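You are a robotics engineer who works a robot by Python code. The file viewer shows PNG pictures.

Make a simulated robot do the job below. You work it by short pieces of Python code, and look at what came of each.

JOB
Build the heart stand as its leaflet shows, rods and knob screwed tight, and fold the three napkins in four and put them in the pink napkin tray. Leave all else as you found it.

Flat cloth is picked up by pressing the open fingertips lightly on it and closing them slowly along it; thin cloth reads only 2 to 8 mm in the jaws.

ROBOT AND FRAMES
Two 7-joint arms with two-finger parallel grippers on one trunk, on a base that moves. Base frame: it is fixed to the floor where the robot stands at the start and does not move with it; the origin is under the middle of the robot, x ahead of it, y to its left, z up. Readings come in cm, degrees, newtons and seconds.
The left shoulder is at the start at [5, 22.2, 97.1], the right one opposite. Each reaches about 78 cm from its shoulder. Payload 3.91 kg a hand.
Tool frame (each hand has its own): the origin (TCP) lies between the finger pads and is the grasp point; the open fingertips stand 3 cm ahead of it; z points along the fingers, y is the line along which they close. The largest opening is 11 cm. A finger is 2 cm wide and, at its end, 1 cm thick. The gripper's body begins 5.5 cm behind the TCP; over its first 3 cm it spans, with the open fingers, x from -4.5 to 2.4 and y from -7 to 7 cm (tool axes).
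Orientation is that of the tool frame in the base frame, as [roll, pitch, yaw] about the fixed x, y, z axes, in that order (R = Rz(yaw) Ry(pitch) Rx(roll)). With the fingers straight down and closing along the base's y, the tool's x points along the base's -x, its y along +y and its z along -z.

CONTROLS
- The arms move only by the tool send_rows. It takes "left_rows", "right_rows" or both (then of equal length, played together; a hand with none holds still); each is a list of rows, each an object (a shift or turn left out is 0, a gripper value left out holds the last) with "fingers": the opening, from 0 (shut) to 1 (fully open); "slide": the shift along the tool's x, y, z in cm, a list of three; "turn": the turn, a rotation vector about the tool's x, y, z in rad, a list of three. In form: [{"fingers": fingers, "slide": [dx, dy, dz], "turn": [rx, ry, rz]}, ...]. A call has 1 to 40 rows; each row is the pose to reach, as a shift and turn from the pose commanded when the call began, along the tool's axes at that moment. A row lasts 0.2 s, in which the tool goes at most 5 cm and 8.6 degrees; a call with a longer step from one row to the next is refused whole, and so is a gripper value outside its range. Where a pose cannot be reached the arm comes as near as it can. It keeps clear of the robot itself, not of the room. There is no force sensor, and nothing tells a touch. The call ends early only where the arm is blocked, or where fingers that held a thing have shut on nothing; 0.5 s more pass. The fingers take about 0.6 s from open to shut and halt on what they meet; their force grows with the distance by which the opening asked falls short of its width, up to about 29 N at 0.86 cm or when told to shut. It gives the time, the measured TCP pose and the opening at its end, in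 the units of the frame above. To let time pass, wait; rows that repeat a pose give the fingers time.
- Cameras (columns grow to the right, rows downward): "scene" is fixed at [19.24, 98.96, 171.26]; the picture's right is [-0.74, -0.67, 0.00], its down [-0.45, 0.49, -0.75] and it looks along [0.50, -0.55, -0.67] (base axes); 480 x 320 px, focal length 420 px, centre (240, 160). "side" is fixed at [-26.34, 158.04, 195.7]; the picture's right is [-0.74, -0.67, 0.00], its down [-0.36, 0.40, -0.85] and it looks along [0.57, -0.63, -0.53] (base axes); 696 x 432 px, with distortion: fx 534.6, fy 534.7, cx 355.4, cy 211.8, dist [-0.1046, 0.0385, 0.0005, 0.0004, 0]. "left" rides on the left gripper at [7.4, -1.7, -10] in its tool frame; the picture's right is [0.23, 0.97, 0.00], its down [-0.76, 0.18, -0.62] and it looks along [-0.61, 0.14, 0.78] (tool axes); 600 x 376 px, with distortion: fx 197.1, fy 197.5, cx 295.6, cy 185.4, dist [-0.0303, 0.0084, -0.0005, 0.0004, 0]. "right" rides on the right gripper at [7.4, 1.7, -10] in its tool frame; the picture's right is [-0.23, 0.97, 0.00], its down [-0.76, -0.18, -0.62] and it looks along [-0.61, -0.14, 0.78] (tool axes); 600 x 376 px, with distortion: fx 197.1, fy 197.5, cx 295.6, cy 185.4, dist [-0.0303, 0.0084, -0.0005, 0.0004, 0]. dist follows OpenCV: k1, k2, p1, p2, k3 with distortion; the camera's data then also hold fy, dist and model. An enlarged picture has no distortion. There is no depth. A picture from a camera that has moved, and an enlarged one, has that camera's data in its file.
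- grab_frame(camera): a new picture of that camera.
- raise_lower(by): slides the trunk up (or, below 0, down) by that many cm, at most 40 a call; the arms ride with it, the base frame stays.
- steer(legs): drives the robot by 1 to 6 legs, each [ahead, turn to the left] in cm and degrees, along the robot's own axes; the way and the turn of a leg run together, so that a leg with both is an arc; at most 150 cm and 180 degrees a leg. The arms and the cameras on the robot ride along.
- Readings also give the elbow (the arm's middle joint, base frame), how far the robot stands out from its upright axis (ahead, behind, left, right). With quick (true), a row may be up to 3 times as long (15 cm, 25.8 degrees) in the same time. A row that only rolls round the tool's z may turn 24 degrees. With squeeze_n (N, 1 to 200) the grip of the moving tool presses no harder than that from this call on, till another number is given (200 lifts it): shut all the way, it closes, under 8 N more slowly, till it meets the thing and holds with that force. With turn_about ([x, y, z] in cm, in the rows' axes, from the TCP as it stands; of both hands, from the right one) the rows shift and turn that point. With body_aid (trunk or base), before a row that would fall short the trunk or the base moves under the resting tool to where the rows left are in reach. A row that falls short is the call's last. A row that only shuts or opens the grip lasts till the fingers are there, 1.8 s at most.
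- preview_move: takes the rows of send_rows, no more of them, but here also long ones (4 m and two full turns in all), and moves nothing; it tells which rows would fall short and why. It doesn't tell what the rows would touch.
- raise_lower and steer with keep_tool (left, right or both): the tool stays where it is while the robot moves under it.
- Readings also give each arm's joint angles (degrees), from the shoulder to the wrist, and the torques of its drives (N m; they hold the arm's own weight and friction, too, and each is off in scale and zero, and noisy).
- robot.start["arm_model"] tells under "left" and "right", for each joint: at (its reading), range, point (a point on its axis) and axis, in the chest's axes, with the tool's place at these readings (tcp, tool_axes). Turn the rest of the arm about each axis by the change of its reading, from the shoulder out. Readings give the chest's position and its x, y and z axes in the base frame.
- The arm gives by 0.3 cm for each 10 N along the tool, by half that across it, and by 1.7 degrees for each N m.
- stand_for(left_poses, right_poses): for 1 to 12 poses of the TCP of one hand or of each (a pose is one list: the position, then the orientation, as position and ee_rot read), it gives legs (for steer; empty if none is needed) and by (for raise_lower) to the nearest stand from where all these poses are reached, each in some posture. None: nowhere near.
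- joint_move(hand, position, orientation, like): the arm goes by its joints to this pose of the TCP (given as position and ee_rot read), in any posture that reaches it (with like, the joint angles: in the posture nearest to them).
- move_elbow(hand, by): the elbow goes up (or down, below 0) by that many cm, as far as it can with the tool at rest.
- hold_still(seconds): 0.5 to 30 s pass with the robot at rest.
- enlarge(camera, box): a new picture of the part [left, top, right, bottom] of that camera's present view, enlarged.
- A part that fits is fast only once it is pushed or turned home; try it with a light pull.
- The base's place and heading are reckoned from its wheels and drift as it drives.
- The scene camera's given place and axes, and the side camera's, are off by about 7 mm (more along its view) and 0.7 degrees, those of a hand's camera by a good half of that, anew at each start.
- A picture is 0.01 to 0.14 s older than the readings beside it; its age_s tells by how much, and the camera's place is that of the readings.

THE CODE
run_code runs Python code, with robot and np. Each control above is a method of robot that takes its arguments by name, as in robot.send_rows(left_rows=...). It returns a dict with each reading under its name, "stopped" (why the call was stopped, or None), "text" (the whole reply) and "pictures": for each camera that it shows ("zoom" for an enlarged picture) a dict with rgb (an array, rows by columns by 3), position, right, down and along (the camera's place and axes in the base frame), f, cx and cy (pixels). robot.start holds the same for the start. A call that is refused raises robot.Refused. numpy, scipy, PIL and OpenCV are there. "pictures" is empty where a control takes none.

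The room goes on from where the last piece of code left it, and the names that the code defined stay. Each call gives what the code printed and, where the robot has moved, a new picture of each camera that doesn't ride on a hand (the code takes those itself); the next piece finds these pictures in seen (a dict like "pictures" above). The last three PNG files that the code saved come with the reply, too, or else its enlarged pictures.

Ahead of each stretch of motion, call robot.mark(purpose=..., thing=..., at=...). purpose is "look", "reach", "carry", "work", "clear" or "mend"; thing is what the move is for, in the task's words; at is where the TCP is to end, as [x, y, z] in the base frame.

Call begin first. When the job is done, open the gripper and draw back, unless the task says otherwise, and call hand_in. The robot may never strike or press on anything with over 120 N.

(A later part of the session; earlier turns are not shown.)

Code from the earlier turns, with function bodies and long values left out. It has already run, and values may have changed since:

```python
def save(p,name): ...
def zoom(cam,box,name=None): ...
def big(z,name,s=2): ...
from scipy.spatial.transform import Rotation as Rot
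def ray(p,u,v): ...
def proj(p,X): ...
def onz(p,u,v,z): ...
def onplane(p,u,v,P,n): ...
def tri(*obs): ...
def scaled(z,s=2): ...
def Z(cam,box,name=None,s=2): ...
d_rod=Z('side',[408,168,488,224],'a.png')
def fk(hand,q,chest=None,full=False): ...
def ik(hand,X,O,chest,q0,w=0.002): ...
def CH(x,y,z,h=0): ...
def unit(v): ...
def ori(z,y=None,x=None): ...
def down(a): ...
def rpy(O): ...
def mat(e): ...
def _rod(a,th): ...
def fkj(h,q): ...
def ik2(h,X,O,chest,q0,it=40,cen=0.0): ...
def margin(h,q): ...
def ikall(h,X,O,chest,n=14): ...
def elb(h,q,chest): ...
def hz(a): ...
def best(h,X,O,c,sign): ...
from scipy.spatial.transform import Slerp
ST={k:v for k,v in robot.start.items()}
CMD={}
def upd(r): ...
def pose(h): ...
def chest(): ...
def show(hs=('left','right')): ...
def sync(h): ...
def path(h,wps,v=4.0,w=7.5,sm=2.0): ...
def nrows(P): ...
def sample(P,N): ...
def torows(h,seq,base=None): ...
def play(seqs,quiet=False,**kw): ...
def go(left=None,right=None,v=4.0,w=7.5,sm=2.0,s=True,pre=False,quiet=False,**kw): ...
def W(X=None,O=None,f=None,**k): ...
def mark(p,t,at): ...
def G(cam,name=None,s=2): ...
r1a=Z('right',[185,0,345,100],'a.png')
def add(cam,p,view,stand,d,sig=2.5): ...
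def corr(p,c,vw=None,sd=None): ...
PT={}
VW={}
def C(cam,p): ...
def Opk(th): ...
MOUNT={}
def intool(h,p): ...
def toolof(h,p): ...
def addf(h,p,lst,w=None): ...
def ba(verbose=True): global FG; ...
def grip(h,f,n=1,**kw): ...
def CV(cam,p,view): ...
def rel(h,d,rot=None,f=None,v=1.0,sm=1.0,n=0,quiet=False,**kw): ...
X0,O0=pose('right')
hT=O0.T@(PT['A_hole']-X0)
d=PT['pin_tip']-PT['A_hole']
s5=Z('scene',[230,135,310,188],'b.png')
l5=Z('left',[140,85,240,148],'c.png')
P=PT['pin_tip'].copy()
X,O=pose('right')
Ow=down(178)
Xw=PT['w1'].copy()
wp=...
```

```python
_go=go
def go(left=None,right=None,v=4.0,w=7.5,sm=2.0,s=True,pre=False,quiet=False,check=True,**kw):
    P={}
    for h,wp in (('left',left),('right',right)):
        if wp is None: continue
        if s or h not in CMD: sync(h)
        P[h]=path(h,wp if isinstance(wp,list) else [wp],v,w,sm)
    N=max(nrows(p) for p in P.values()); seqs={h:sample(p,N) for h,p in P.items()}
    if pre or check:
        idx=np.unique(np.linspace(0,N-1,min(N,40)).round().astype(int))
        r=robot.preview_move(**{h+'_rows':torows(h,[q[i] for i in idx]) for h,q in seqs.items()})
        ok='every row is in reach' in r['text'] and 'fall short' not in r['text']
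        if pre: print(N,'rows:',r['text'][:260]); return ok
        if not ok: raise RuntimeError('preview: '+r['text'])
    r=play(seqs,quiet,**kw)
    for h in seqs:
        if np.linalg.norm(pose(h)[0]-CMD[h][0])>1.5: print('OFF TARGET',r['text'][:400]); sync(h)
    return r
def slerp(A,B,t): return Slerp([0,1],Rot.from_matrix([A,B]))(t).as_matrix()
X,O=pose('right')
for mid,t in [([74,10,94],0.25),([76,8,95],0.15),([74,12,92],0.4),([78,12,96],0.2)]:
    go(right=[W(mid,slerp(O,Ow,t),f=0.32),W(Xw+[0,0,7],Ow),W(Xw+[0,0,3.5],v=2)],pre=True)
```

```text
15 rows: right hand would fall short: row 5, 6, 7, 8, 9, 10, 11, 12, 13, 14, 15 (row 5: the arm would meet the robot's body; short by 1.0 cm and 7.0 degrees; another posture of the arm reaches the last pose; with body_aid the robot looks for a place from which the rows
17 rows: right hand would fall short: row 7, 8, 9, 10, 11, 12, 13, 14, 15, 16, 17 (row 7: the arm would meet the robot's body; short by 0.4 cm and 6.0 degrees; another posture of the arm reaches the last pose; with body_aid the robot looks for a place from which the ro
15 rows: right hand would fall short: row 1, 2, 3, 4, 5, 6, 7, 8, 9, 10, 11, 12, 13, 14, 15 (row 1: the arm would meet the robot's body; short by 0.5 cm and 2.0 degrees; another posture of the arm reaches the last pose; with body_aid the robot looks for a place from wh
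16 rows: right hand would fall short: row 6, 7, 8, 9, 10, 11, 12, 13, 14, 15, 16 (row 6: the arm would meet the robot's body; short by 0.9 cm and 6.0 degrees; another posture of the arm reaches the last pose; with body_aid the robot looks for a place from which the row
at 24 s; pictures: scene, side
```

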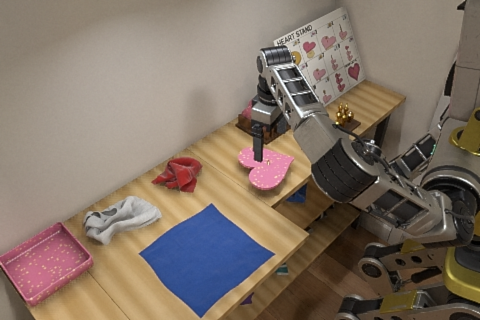

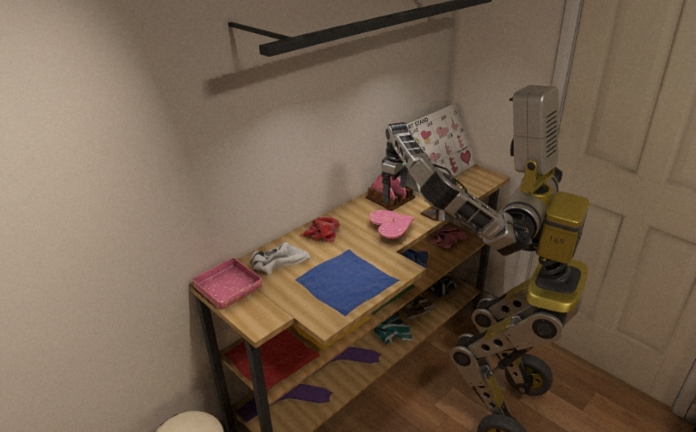

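```python
def jplan(h,X,O,like,n=7):
    q,e=ik2(h,X,O,chest(),like); q0=np.array(ST[h+'_joint angles']); print('q',q,'e',round(e,3))
    for a in np.linspace(0,1,n):
        qq=q0*(1-a)+q*a; x,o=fk(h,qq,chest()); print(' tip',x+3*o[:,2],'cam',x+o@MOUNT[h][0],'wrist',x-19*o[:,2],'elb',elb(h,qq,chest()))
    return q
def jmove(h,X,O,q):
    r=upd(robot.joint_move(hand=h,position=[float(a) for a in X],orientation=[float(a) for a in rpy(O)],like=[float(a) for a in q])); sync(h); show(h); return r
q=jplan('right',Xw+[0,0,7],Ow,[100,40,-100,100,90,-85,70])
```

```text
q [101.71  36.46 -96.56  95.42  99.39 -89.56  72.51] e 0.002
 tip [68.46 14.44 90.28] cam [53.78 11.36 92.37] wrist [ 49.29  18.71 100.21] elb [46.99 -1.4  79.62]
 tip [70.42 20.44 88.93] cam [56.89 13.9  90.79] wrist [50.96 19.46 99.13] elb [53.21 -4.06 82.55]
 tip [72.01 22.15 85.68] cam [59.5  14.35 89.15] wrist [54.29 19.19 98.36] elb [58.43 -7.03 87.01]
 tip [73.91 19.45 82.6 ] cam [61.77 12.65 88.59] wrist [59.02 17.71 98.71] elb [ 62.16 -10.33  92.58]
 tip [75.35 13.95 81.62] cam [63.53  9.99 90.21] wrist [ 64.51  14.84 100.75] elb [ 64.12 -13.95  98.69]
 tip [75.37  8.27 83.48] cam [64.93  7.84 94.44] wrist [ 69.84  10.49 104.66] elb [ 64.22 -17.83 104.71]
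 tip [74.05  4.63 88.12] cam [ 66.75   6.54 101.25] wrist [ 74.05   4.63 110.12] elb [ 62.58 -21.87 110.  ]
at 24 s; pictures: none, as the robot has not moved
```

```python
q=jplan('right',Xw+[0,0,13],Ow,[112,40,-100,100,95,-95,70])
q=jplan('right',Xw+[-2,-2,13],ori([0.35,0,-1],x=hz(-150)),[112,40,-100,100,80,-95,40])
q=jplan('right',Xw+[-2,-2,13],ori([0.6,0,-1],x=hz(-130)),[112,40,-100,100,60,-95,20])
```

```text
q [109.24  35.21 -96.1   92.23 105.85 -94.47  70.93] e 0.003
 tip [68.46 14.44 90.28] cam [53.78 11.36 92.37] wrist [ 49.29  18.71 100.21] elb [46.99 -1.4  79.62]
 tip [70.63 20.51 89.25] cam [57.1  14.   91.25] wrist [51.2  19.66 99.55] elb [53.66 -3.85 82.99]
 tip [72.57 21.98 86.59] cam [59.99 14.41 90.29] wrist [54.84 19.55 99.38] elb [59.14 -6.65 88.07]
 tip [74.84 18.95 84.51] cam [62.54 12.66 90.7 ] wrist [ 59.86  18.18 100.6 ] elb [62.89 -9.84 94.35]
 tip [76.38 13.31 84.83] cam [64.4  10.04 93.5 ] wrist [ 65.46  15.31 103.83] elb [ 64.6  -13.42 101.14]
 tip [76.08  7.83 88.08] cam [65.6   7.96 99.02] wrist [ 70.55  10.81 109.17] elb [ 64.22 -17.32 107.71]
 tip [74.05  4.63 94.12] cam [ 66.75   6.54 107.25] wrist [ 74.05   4.63 116.12] elb [ 61.95 -21.44 113.32]
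q [110.11  43.96 -93.95 114.35  88.18 -90.55  50.41] e 0.0
 tip [68.46 14.44 90.28] cam [53.78 11.36 92.37] wrist [ 49.29  18.71 100.21] elb [46.99 -1.4  79.62]
 tip [70.82 19.42 91.44] cam [57.29 12.7  92.49] wrist [ 50.71  18.3  100.29] elb [53.94 -4.58 82.98]
 tip [72.6  21.06 90.84] cam [60.29 12.44 92.68] wrist [ 53.39  17.13 100.8 ] elb [59.51 -8.14 88.25]
 tip [74.54 18.88 89.76] cam [62.7  10.22 93.5 ] wrist [ 56.95  15.05 102.4 ] elb [ 63.07 -12.1   94.75]
 tip [75.97 13.74 89.68] cam [63.99  6.63 95.6 ] wrist [ 60.71  11.96 105.42] elb [ 64.29 -16.43 101.62]
 tip [75.66  7.59 91.22] cam [63.68  2.93 99.23] wrist [ 63.88   7.81 109.79] elb [ 63.19 -20.99 107.93]
 tip [73.04  2.63 94.29] cam [ 61.96   0.2  104.32] wrist [ 65.77   2.63 115.05] elb [ 60.14 -25.6  112.84]
q [107.06  45.26 -91.54 122.6   74.82 -91.9   34.18] e 0.002
 tip [68.46 14.44 90.28] cam [53.78 11.36 92.37] wrist [ 49.29  18.71 100.21] elb [46.99 -1.4  79.62]
 tip [70.81 18.67 92.22] cam [57.23 12.02 93.03] wrist [ 50.46  17.81 100.53] elb [53.78 -4.73 82.81]
 tip [72.46 20.26 92.56] cam [60.2  11.46 93.79] wrist [ 52.63  16.29 101.2 ] elb [59.26 -8.43 87.85]
 tip [74.16 18.65 92.09] cam [62.62  9.26 94.89] wrist [ 55.47  14.04 102.74] elb [ 62.8  -12.51  94.1 ]
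 tip [75.56 14.22 91.96] cam [64.05  5.61 96.73] wrist [ 58.42  11.01 105.38] elb [ 64.08 -16.91 100.73]
 tip [75.63  8.26 92.79] cam [63.9   1.37 99.44] wrist [ 60.87   7.19 109.06] elb [ 63.09 -21.51 106.85]
 tip [73.59  2.63 94.55] cam [ 62.    -2.38 102.9 ] wrist [ 62.28   2.63 113.41] elb [ 60.18 -26.11 111.64]
at 24 s; pictures: none, as the robot has not moved
```

```python
Ot=ori([0.35,0,-1],x=hz(-150)); q,e=ik2('right',Xw+[-2,-2,13],Ot,chest(),[112,40,-100,100,80,-95,40])
mark('reach','spacer',Xw)
jmove('right',Xw+[-2,-2,13],Ot,q)
go(right=[W(Xw+[0,0,6],Ow,f=0.31),W(Xw+[0,0,3],v=2)])
r8=Z('right',[130,30,430,218],'a.png')
```

```text
right [72.11, 2.63, 97.1] [-169.7, 16.2, -147.1] w 3.3 q [107.6, 44.0, -91.0, 114.1, 87.2, -92.5, 50.1] tq [9.37, -2.25, 5.86, -1.02, -0.3, -0.02, -0.07] elb [60.4, -25.5, 112.0]
t 28.2 stopped None base [25.3, 9.24, 12.3] chest [25.55, 9.37, 105.1]
right [74.06, 4.63, 87.15] [180.0, 0.4, 177.9] w 3.6 q [95.2, 36.9, -95.1, 96.5, 93.5, -87.5, 73.6] tq [11.54, -1.7, 6.24, 0.28, -0.05, 0.01, -0.01] elb [62.9, -22.0, 107.2]
t 30.4 stopped None base [25.3, 9.24, 12.3] chest [25.55, 9.38, 105.11]
right err [0.01 0.01 0.03] [-0.01 -0.4  -0.1 ]
at 30 s; pictures: scene, side, a.png
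```

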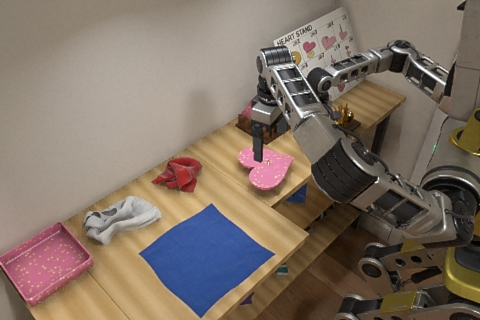

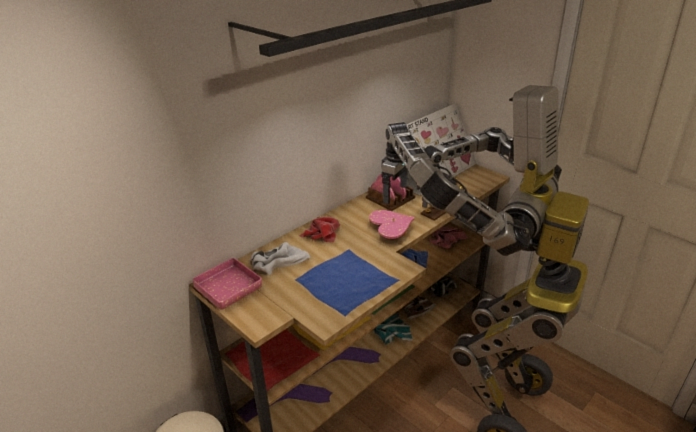

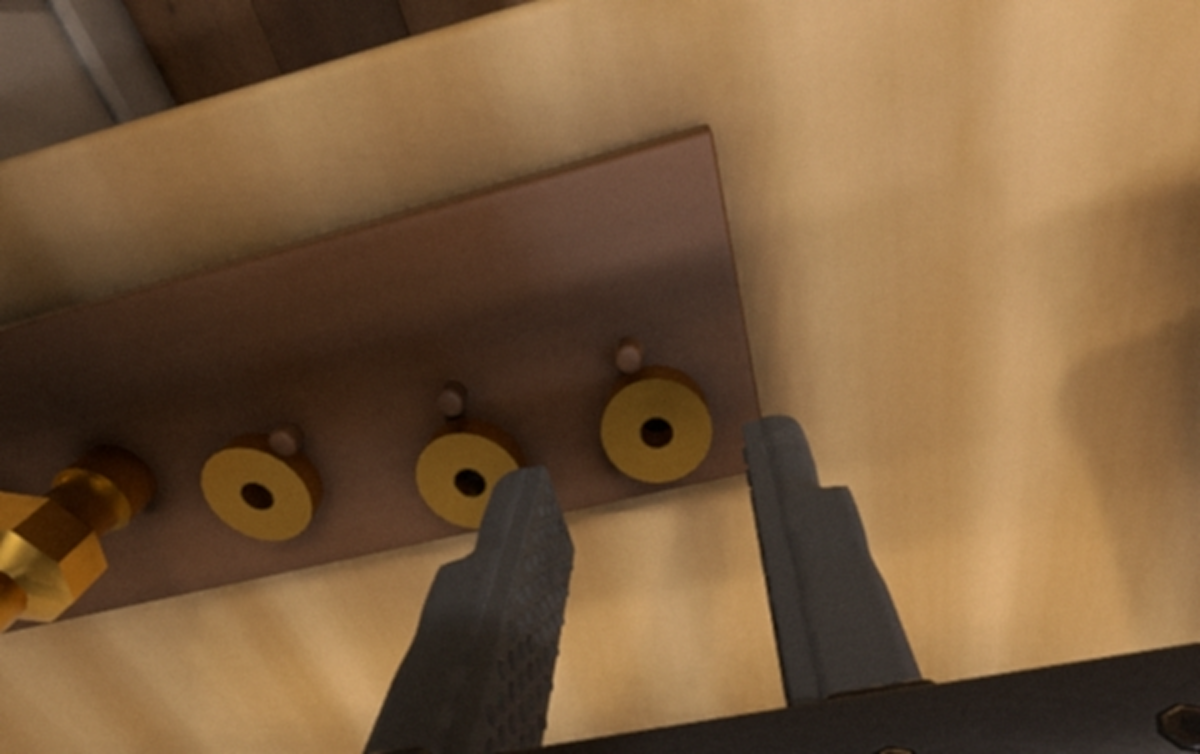

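```python
print(proj(C('right',r8),[PT[n] for n in ('w1','w2','w3','p1','p2','p3','board_nl_top')]))
add('right',r8,'r8',1,{'w1':(656,432),'w2':(469,482),'w3':(257,495),'p1':(628,358),'p2':(450,404),'p3':(281,442),'board_nl_top':(711,135)},sig=2)
ba(['pin_tip','w1','w2','w3','board_fl_top','lr_col','sr_col','knob'])
```

```text
[[653.92 436.42]
 [467.49 486.09]
 [253.24 498.78]
 [627.42 361.84]
 [447.45 404.9 ]
 [280.2  446.72]
 [707.65 135.56]]
rms px 1.0778032027415623 bad [('r0', 'knob', array([-0.,  9.]))]
scene [ 0.44  0.15  0.23 -0.17 -0.34  0.2 ] [0.32 0.39 0.31 0.18 0.14 0.13]
side [ 1.1   0.38 -1.03 -0.06 -0.5   0.04] [0.45 0.59 0.46 0.16 0.13 0.14]
left [ 0.36 -0.05 -0.45 -0.55  0.38 -0.17] [0.05 0.07 0.1  0.17 0.13 0.1 ]
right [ 0.23  0.31  0.05  0.03  0.01 -0.31] [0.02 0.05 0.08 0.11 0.07 0.08]
stands {0: array([-0.17,  0.27,  0.37])} finger [0.99 0.08 2.92]
pin_tip [76.9  23.14 85.57] [0.05 0.05 0.06]
w1 [74.04  4.65 81.84] [0.05 0.04 0.08]
w2 [74.12  0.24 81.84] [0.05 0.05 0.08]
w3 [73.16 -4.63 81.84] [0.05 0.05 0.08]
board_fl_top [75.95  6.89 80.97] [0.05 0.05 0.08]
lr_col [72.13 -7.99 91.06] [0.05 0.05 0.1 ]
sr_col [ 72.06 -12.01  88.53] [0.05 0.06 0.1 ]
knob [ 71.98 -15.99  85.26] [0.06 0.08 0.12]
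at 30 s; pictures: none, as the robot has not moved
```

```python
Xw=PT['w1'].copy(); Xw[2]=84.08
go(right=W(Xw,Ow),v=1.2,sm=1)
grip('right',0)
X,O=pose('right'); wT=O.T@(PT['w1']-X); print(wT)
Ow2=down(200); Xh=PT['pin_tip']+[0,0,2.6+0.88]-Ow2@[wT[0],0,wT[2]]
mark('carry','spacer',Xh-[0,0,3.9])
go(right=[W(X+[0,0,3],v=2),W(X+[0.5,5,7.5]),W(Xh+[0,0,0.5],Ow2),W(Xh,v=1)])
r9=Z('right',[250,85,370,175],'a.png'); s9=Z('scene',[235,130,305,177],'b.png'); l9=Z('left',[130,75,250,150],'c.png')
```

```text
right [74.03, 4.63, 84.01] [-179.8, -0.2, 178.0] w 3.6 q [91.8, 36.6, -96.3, 95.9, 91.1, -84.9, 73.3] tq [11.42, -1.35, 6.55, -0.24, 0.15, 0.08, -0.01] elb [63.0, -21.8, 105.7]
t 31.6 stopped None base [25.3, 9.24, 12.3] chest [25.55, 9.37, 105.11]
right err [-0.01 -0.02 -0.07] [-0.19  0.21  0.  ]
right w 2.22 [74.03, 4.64, 84.1] None
[-0.02  0.01  2.26]
right [76.78, 23.1, 91.33] [179.7, 0.3, -160.0] w 2.22 q [96.7, -1.1, -90.9, 53.2, 96.0, -92.7, 46.5] tq [14.07, -0.04, 5.58, 0.27, 0.1, -0.11, 0.06] elb [63.4, -2.6, 108.5]
t 34.7 stopped None base [25.3, 9.24, 12.3] chest [25.55, 9.38, 105.07]
right err [-0.1  -0.03  0.02] [ 0.38 -0.18  0.  ]
at 35 s; pictures: scene, side, a.png, b.png, c.png
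```

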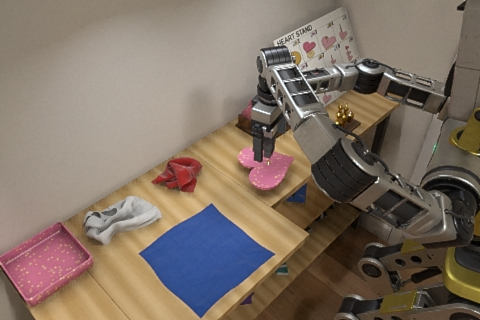

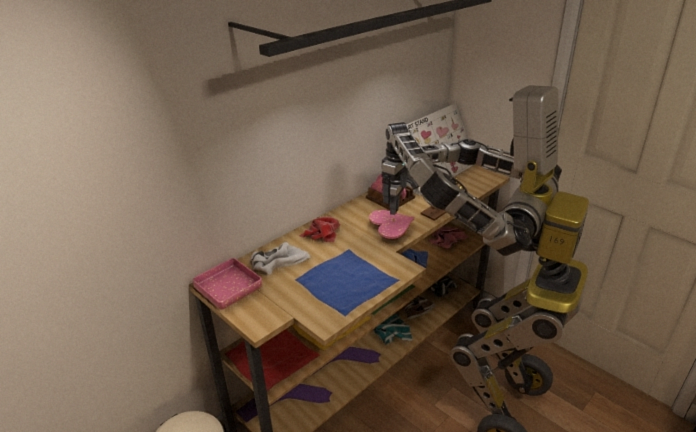

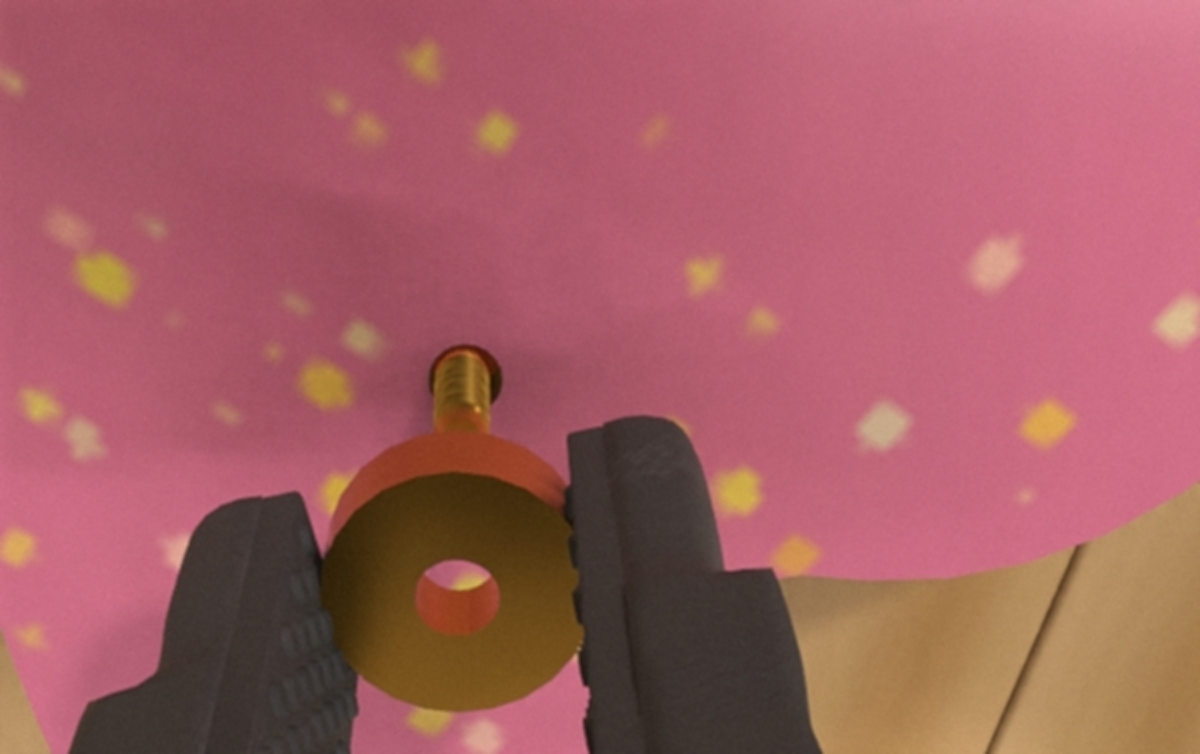

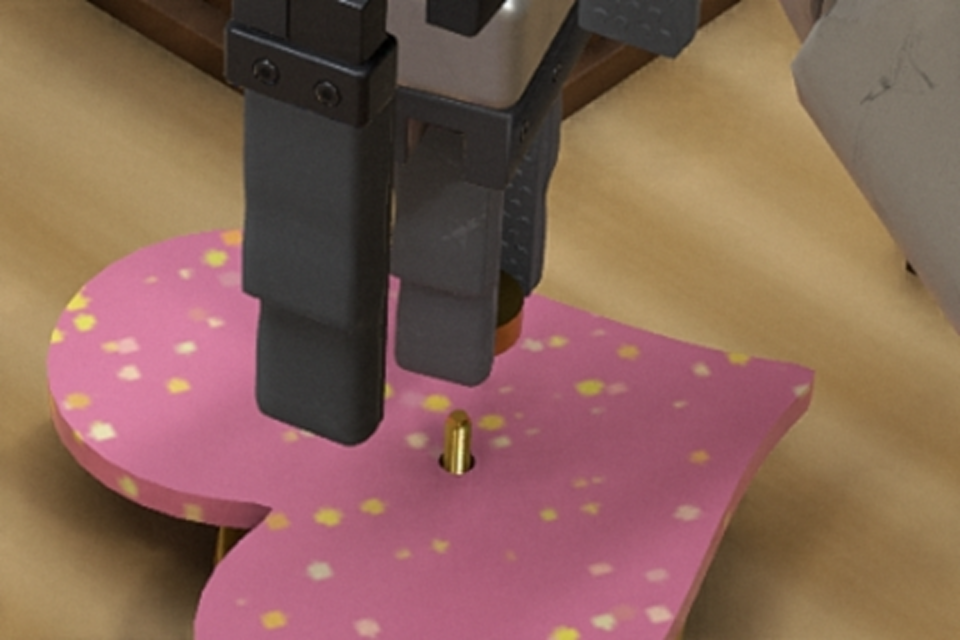

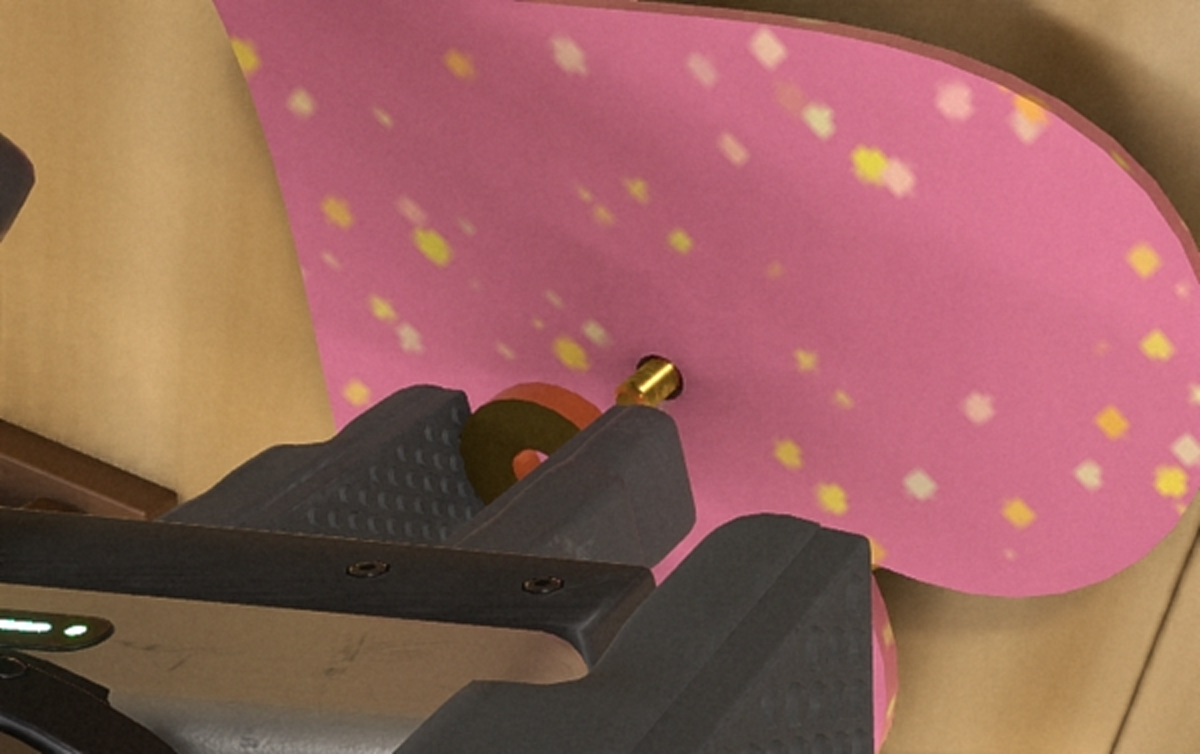

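```python
X,O=pose('right'); q=C('right',r9)
wh=onz(q,457,597,X[2]-2.26); print('washer hole',wh,'tool',O.T@(wh-X),'dia',np.linalg.norm(onz(q,415,597,wh[2])-onz(q,500,597,wh[2])))
print('pin',onz(q,463,376,84.25),'tip px',proj(q,PT['pin_tip']), PT['pin_tip'])
ql=CV('left',l9,'l1'); print('left: washer',onz(ql,533,468,wh[2]),'pin',onz(ql,660,377,84.25), tri((q,457,597),(ql,533,468)),tri((q,465,379),(ql,659,378),(C('scene',s9),457,462)))
```

```text
washer hole [76.77 23.12 89.07] tool [0.01 0.01 2.26] dia 0.7458252045734007
pin [76.79 23.16 84.25] tip px [459.44 436.91] [76.9  23.14 85.57]
left: washer [76.81 23.01 89.07] pin [76.89 23.18 84.25] (array([76.65, 23.1 , 89.32]), array([0.02, 0.02])) (array([76.87, 23.18, 84.24]), array([0.04, 0.05, 0.01]))
at 35 s; pictures: none, as the robot has not moved
```

```python
go(right=[W(CMD['right'][0]+[0.07,0.05,-2.2],v=1.2),W(CMD['right'][0]+[0.07,0.05,-3.3],v=0.35)],s=False,sm=1)
r10=Z('right',[250,85,370,175],'a.png')
```

```text
right [76.85, 23.16, 88.08] [179.7, 0.3, -160.0] w 2.22 q [93.3, -0.9, -91.9, 53.8, 93.8, -90.0, 46.8] tq [13.9, -0.83, 5.12, -0.34, 0.11, -0.02, -0.1] elb [63.6, -2.7, 106.7]
t 36.3 stopped None base [25.3, 9.24, 12.3] chest [25.55, 9.38, 105.07]
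right err [-0.1  -0.02  0.07] [ 0.38 -0.18  0.  ]
at 36 s; pictures: scene, side, a.png
```

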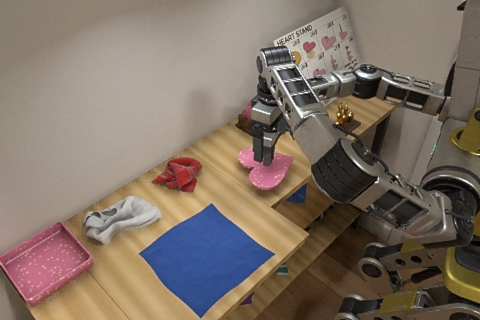

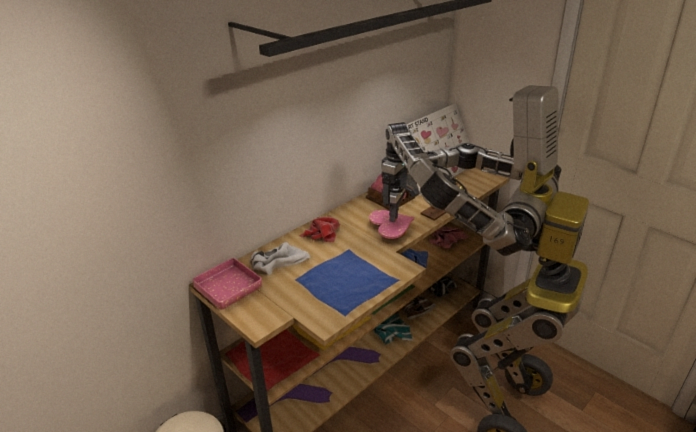

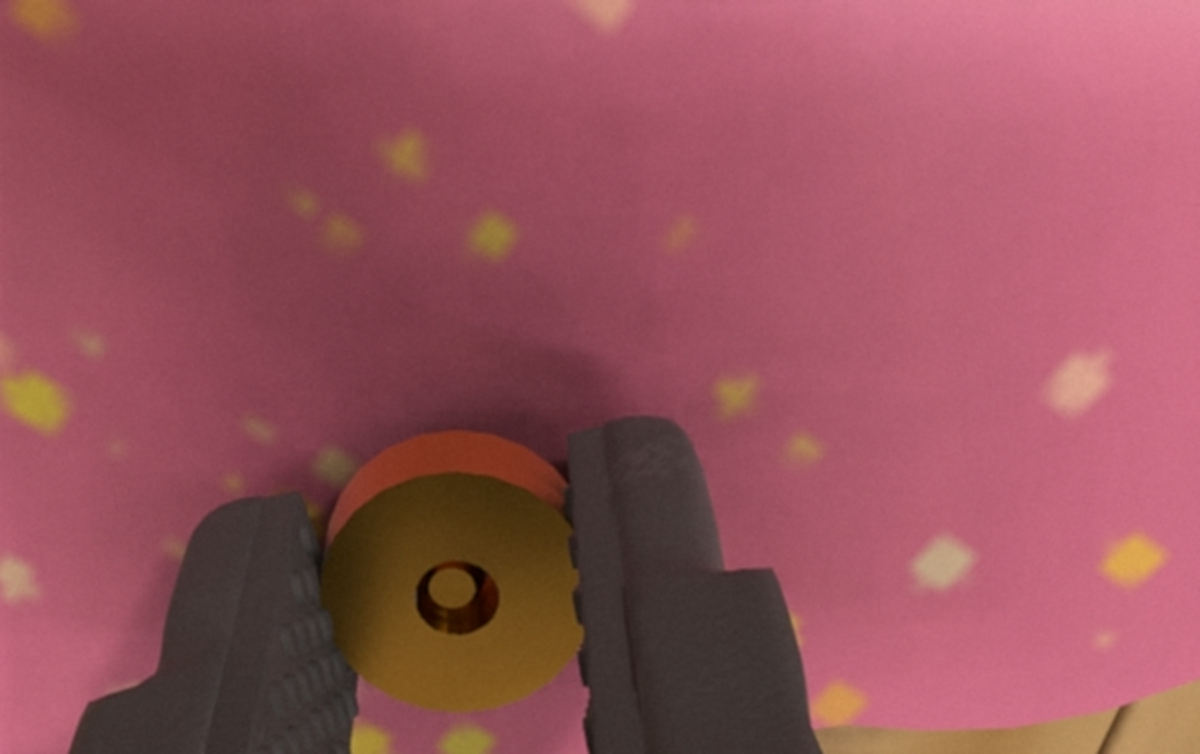

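```python
rel('right',[0,0.02,-0.66],v=0.35)
mark('clear','spacer',pose('right')[0]+[0,0,6])
grip('right',0.36)
def axz(p,u,v,P):  # height on the vertical axis through P seen at pixel
    o,d=ray(p,u,v); t=((P[:2]-o[:2])@d[:2])/(d[:2]@d[:2]); return (o+t*d)[2]
q=C('side',d_rod)
print('long',[round(axz(q,u,v,PT['lr_col']),2) for u,v in [(694,281),(694,314),(684,394),(682,427),(688,482),(687,517)]])
print('short',[round(axz(q,u,v,PT['sr_col']),2) for u,v in [(772,328),(771,358),(774,428),(773,462)]])
print('knob',[round(axz(q,u,v,PT['knob']),2) for u,v in [(946,308),(940,345),(915,380),(914,408)]])
q=CV('right',r1a,'r1')
for nm,P,z,vs in [('long',PT['lr_col'],87.2,[(451,98),(497,117),(526,180),(514,229),(470,254)]),('long low',PT['lr_col'],83.9,[(528,131),(554,186),(542,231),(501,253)]),('short',PT['sr_col'],84.6,[(289,105),(336,125),(364,186),(351,228),(313,250)]),('knob',PT['knob'],84.2,[(116,95),(76,120),(73,178),(106,235),(154,259),(195,238),(200,180),(165,118)])]:
    print(nm,[(round(float(np.degrees(np.arctan2(*(onz(q,u,v,z)-P)[1::-1]))%45)),round(float(np.linalg.norm((onz(q,u,v,z)-P)[:2])),2)) for u,v in vs])
```

```text
right [76.87, 23.17, 87.39] [179.7, 0.3, -160.0] w 2.22 q [92.6, -0.9, -92.1, 53.8, 93.4, -89.4, 46.8] tq [14.0, -1.08, 5.11, 0.02, 0.02, 0.01, -0.04] elb [63.6, -2.7, 106.4]
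t 37.3 stopped None base [25.3, 9.24, 12.3] chest [25.55, 9.38, 105.07]
right err [-0.08 -0.03  0.04] [ 0.38 -0.18  0.  ]
right w 3.93 [76.87, 23.18, 87.39] None
long [np.float64(88.31), np.float64(87.31), np.float64(84.85), np.float64(83.83), np.float64(82.14), np.float64(81.05)]
short [np.float64(85.19), np.float64(84.26), np.float64(82.1), np.float64(81.03)]
knob [np.float64(84.45), np.float64(83.28), np.float64(82.11), np.float64(81.22)]
long [(10, 1.25), (10, 1.14), (43, 1.1), (41, 1.11), (33, 1.26)]
long low [(5, 1.12), (41, 1.18), (43, 1.17), (36, 1.26)]
short [(10, 1.26), (7, 1.15), (39, 1.1), (38, 1.06), (31, 1.24)]
knob [(3, 1.41), (2, 1.48), (43, 1.48), (42, 1.43), (41, 1.4), (42, 1.4), (44, 1.34), (4, 1.34)]
at 38 s; pictures: scene, side
```

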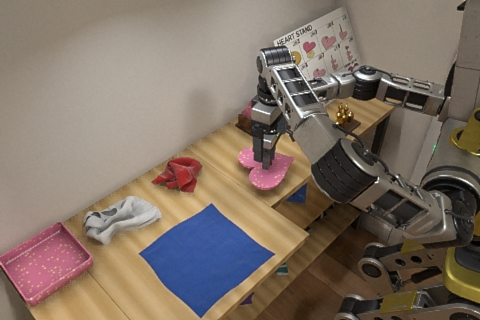

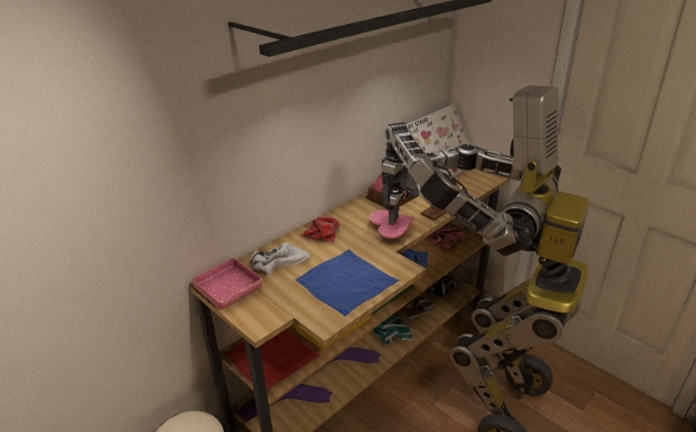

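```python
X,O=pose('right'); Or=down(-69.5); Xr=PT['lr_col'].copy(); Xr[2]=89.0
mark('reach','long rod',Xr)
go(right=[W(X+[0,0,4],v=2.5),W([75,10,97],slerp(O,Or,0.45),f=0.38),W(Xr+[0,0,9.5],Or),W(Xr+[0,0,4],v=2.5)])
r11=Z('right',[190,30,430,190],'a.png'); s11=Z('scene',[230,135,310,188],'b.png')
print(proj(C('right',r11),[[*PT['lr_col'][:2],z] for z in (81,84.85,88.35,91.06)]))
```

```text
right [72.23, -8.01, 92.99] [-179.9, 0.2, -69.3] w 4.23 q [95.0, 59.4, -83.1, 107.4, 96.0, -99.8, -49.9] tq [9.07, -1.77, 6.01, 0.01, -0.03, -0.01, -0.03] elb [56.7, -31.8, 106.8]
t 41.9 stopped None base [25.3, 9.24, 12.3] chest [25.56, 9.37, 105.12]
right err [ 0.1  -0.02 -0.01] [ 0.22 -0.02  0.2 ]
[[527.93 393.1 ]
 [526.4  455.2 ]
 [524.52 531.55]
 [522.57 610.9 ]]
at 42 s; pictures: scene, side, a.png, b.png
```

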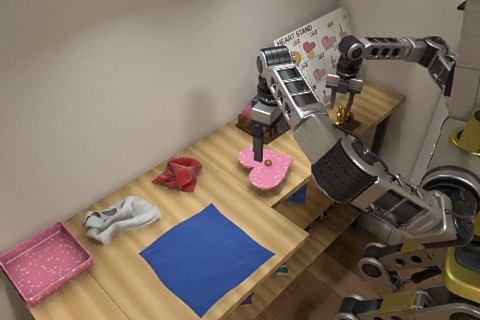

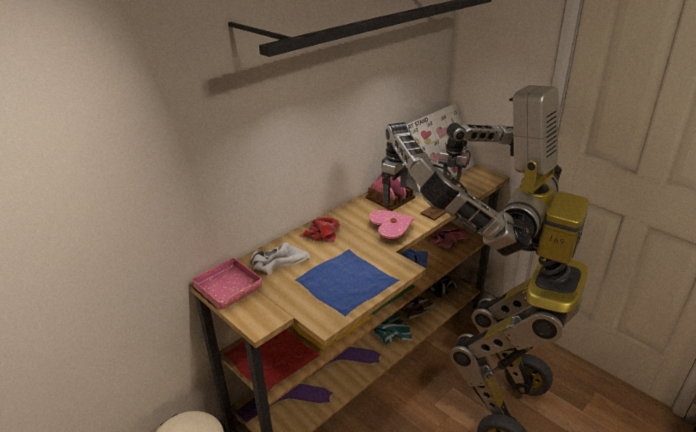

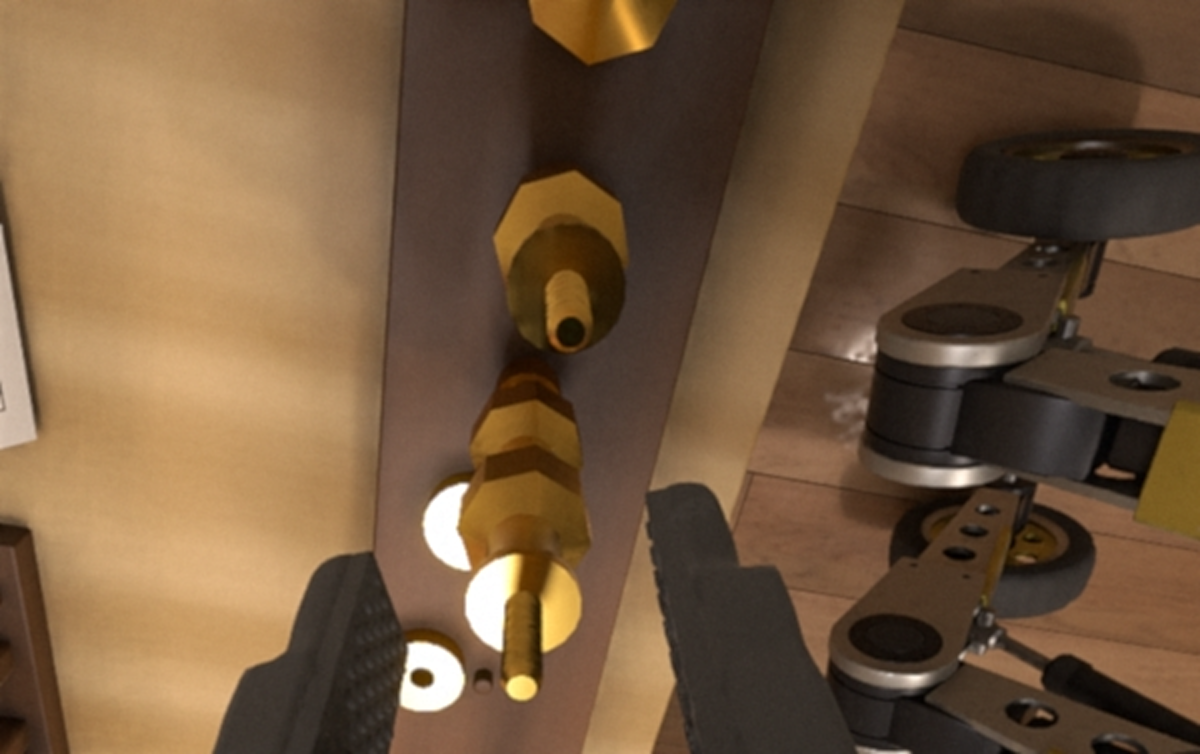

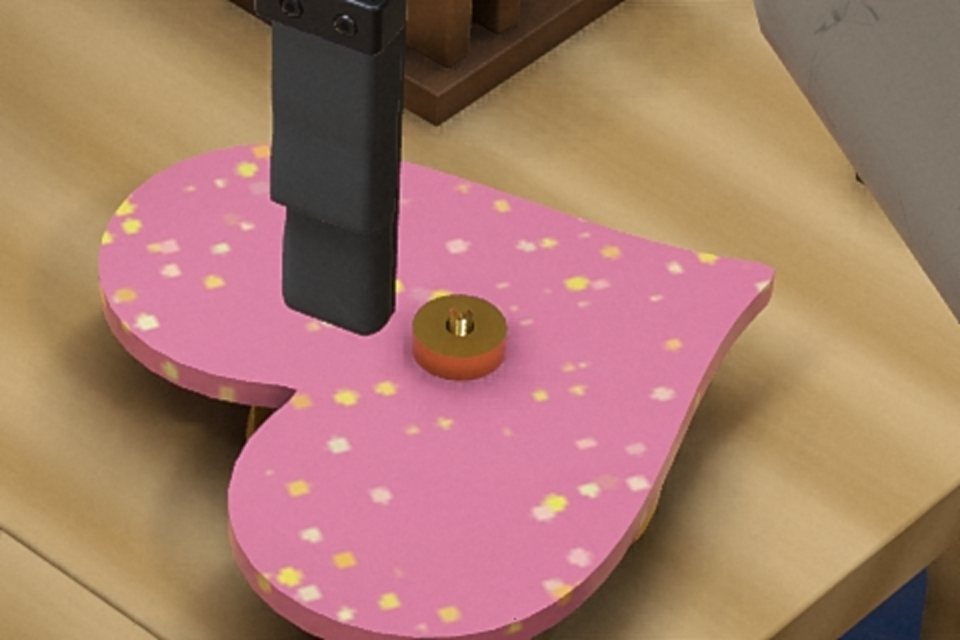

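```python
add('right',r11,'r11',1,{'lr_tip':(521,687),'lr_col':(523,607),'sr_tip':(570,331),'sr_col':(567,287),'w2':(421,677),'p2':(483,681)},sig=2)
ba(['pin_tip','lr_col','lr_tip','sr_col','sr_tip','board_fl_top'])
Xr=PT['lr_col']+VW['r11'][:3]*0; Xr=Xr.copy(); Xr[2]=89.0
go(right=W(Xr,Or),v=1.5,sm=1)
grip('right',0)
X,O=pose('right'); rT=O.T@(np.r_[PT['lr_col'][:2],PT['board_fl_top'][2]]-X); print('rod foot in tool',rT)
Os=down(40); Xh=PT['pin_tip']+[0,0,1.5]-Os@[rT[0],0,rT[2]]
wp=[W(X+[0,0,3],v=1.5),W(X+[0,1,8]),W(Xh+[-0.5,-4,2.5],Os),W(Xh,v=2)]
print(Xh); go(right=wp,pre=True)
```

```text
rms px 1.0812816419516786 bad [('r0', 'knob', array([-0.,  9.]))]
scene [ 0.44  0.14  0.16 -0.18 -0.34  0.2 ] [0.31 0.39 0.3  0.17 0.14 0.13]
side [ 1.11  0.36 -1.17 -0.06 -0.5   0.04] [0.45 0.58 0.44 0.16 0.12 0.13]
left [ 0.36 -0.05 -0.46 -0.54  0.39 -0.17] [0.05 0.07 0.09 0.17 0.13 0.1 ]
right [ 0.23  0.3   0.04 -0.01  0.02 -0.32] [0.02 0.05 0.07 0.1  0.07 0.08]
stands {0: array([-0.2 ,  0.22,  0.35])} finger [0.99 0.08 2.92]
pin_tip [76.9  23.14 85.55] [0.05 0.05 0.06]
lr_col [72.13 -8.01 91.06] [0.04 0.04 0.08]
lr_tip [72.14 -8.01 93.18] [0.04 0.04 0.07]
sr_col [ 72.06 -12.04  88.5 ] [0.04 0.05 0.08]
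sr_tip [ 72.06 -12.03  90.64] [0.04 0.05 0.09]
board_fl_top [75.95  6.88 80.94] [0.05 0.05 0.08]
right [72.19, -7.98, 88.96] [179.8, -0.4, -69.7] w 4.23 q [91.8, 59.9, -86.8, 108.8, 92.1, -94.5, -49.2] tq [9.18, -0.58, 6.11, 0.45, 0.18, 0.06, -0.11] elb [56.6, -32.0, 105.8]
t 43.1 stopped None base [25.3, 9.24, 12.3] chest [25.56, 9.39, 105.17]
right err [ 0.06  0.03 -0.04] [-0.44  0.05 -0.2 ]
right w 2.34 [72.14, -8.0, 88.99] None
rod foot in tool [-0.03 -0.    8.05]
[76.92 23.16 95.1 ]
23 rows: every row is in reach
at 44 s; pictures: scene, side
```

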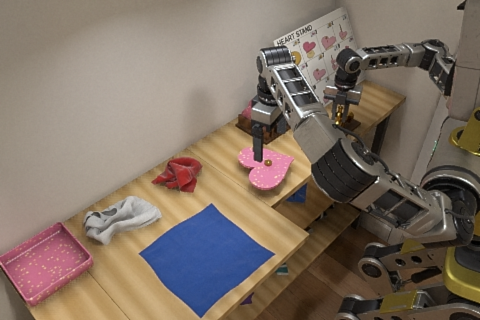

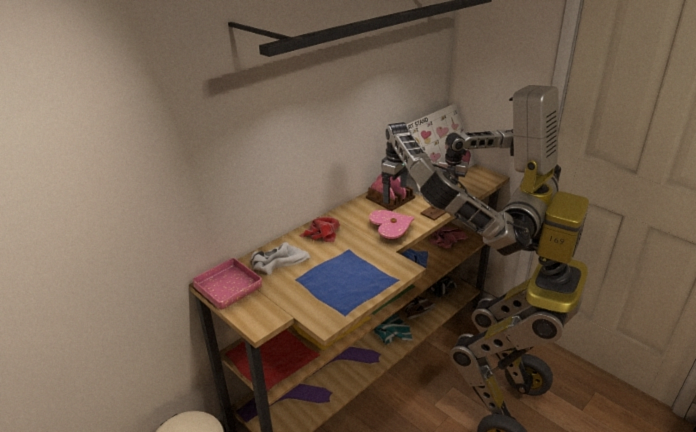

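```python
mark('carry','long rod',Xh)
go(right=wp)
r12=Z('right',[250,85,370,190],'a.png'); s12=Z('scene',[235,120,305,180],'b.png'); l12=Z('left',[120,75,240,150],'c.png')
```

```text
right [76.88, 23.13, 95.25] [-180.0, 0.1, 39.8] w 2.34 q [98.0, -3.0, -83.7, 49.1, 92.3, -99.7, -154.9] tq [15.01, -0.5, 5.1, -0.61, 0.03, -0.02, -0.07] elb [63.0, -1.7, 109.4]
t 49.1 stopped None base [25.3, 9.24, 12.3] chest [25.56, 9.37, 105.04]
right err [-0.04 -0.03  0.15] [-0.06  0.08 -0.2 ]
at 49 s; pictures: scene, side, a.png, b.png, c.png
```

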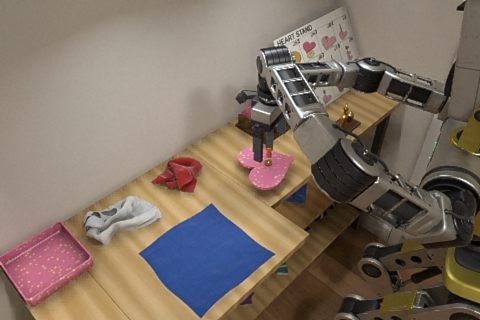

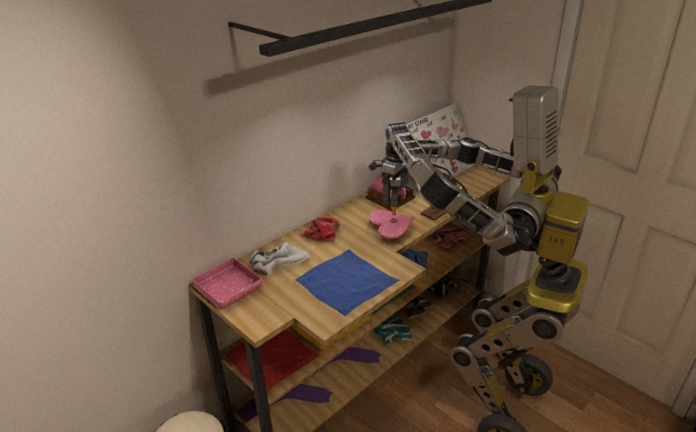

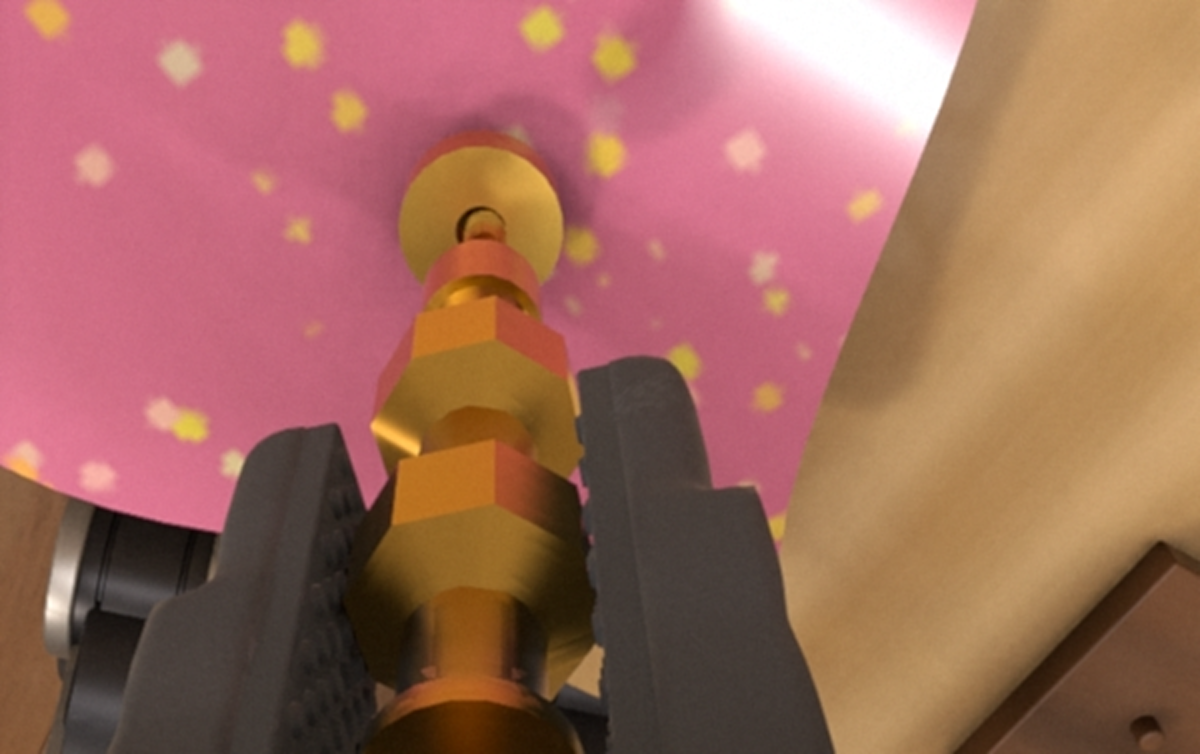

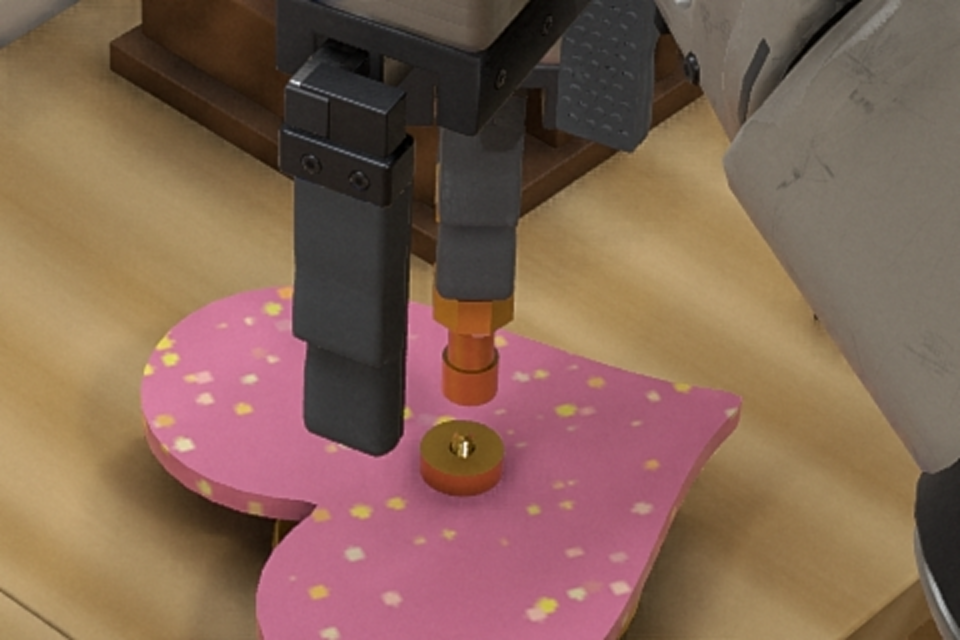

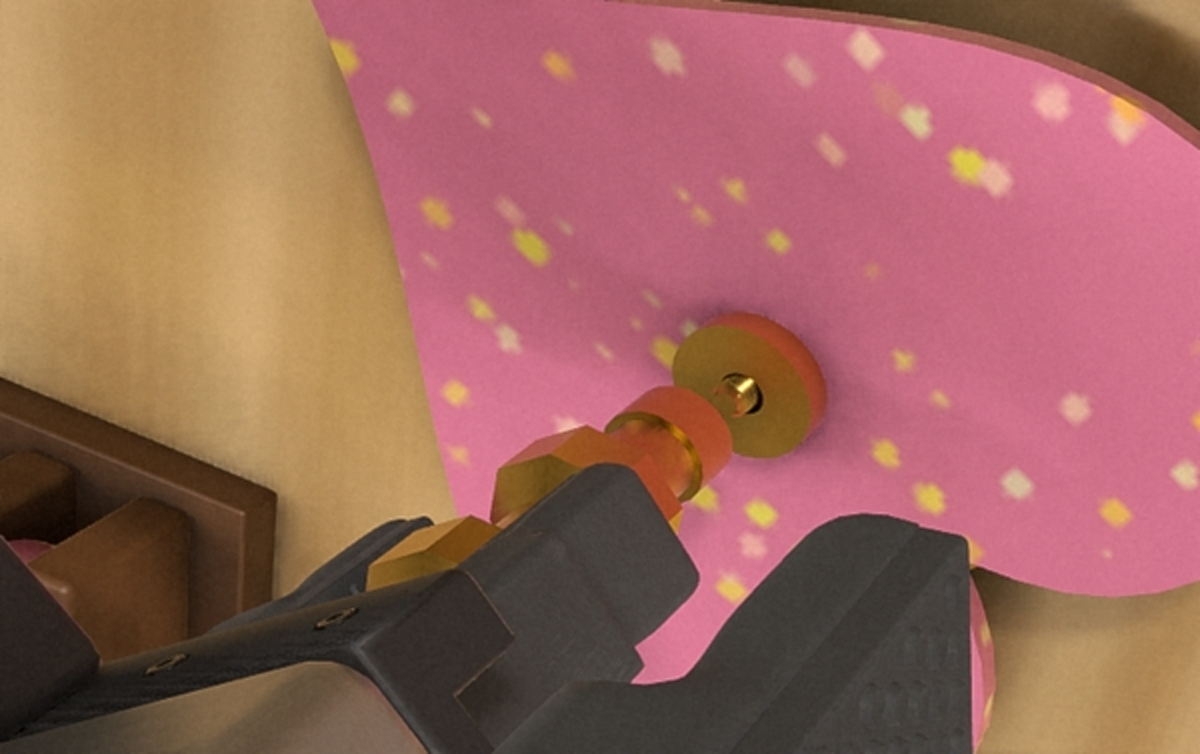

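```python
qs=C('scene',s12); qr=C('right',r12); ql=CV('left',l12,'l1')
F,e=tri((qs,469.5,387.5),(qr,483,291),(ql,682,434)); print('foot',F,e)
Pn,e=tri((qs,461.5,447),(qr,484,226),(ql,741,394)); print('pin',Pn,e)
X,O=pose('right'); print('foot expected',X+O@rT)
print(onz(qs,469.5,387.5,87.2),onz(qs,461.5,447,85.12),onz(qr,483,291,87.2),onz(qr,484,226,85.12))
```

```text
foot [76.92 23.04 87.19] [0.04 0.04 0.02]
pin [77.   23.12 84.91] [0.01 0.01 0.01]
foot expected [76.84 23.1  87.2 ]
[76.89 23.03 87.2 ] [76.86 23.29 85.12] [76.95 23.09 87.2 ] [77.08 23.16 85.12]
at 49 s; pictures: none, as the robot has not moved
```

```python
Xc=CMD['right'][0]+[0.11,0.075,0]
go(right=[W(Xc+[0,0,-1.0],v=0.8),W(Xc+[0,0,-1.85],v=0.3)],s=False,sm=1)
r13=Z('right',[250,85,370,190],'a.png'); d13=Z('side',[375,200,415,235],'b.png'); l13=Z('left',[150,85,230,135],'c.png')
```

```text
right [76.95, 23.18, 93.38] [-179.8, 0.0, 39.8] w 2.34 q [95.9, -2.7, -84.2, 50.0, 91.2, -98.0, -154.7] tq [15.41, -0.28, 5.78, 0.67, -0.3, 0.62, -0.04] elb [63.2, -1.8, 108.3]
t 50.7 stopped None base [25.3, 9.23, 12.3] chest [25.54, 9.34, 105.04]
right err [-0.08 -0.05  0.13] [ 0.15  0.13 -0.2 ]
at 51 s; pictures: scene, side, a.png, b.png, c.png
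```

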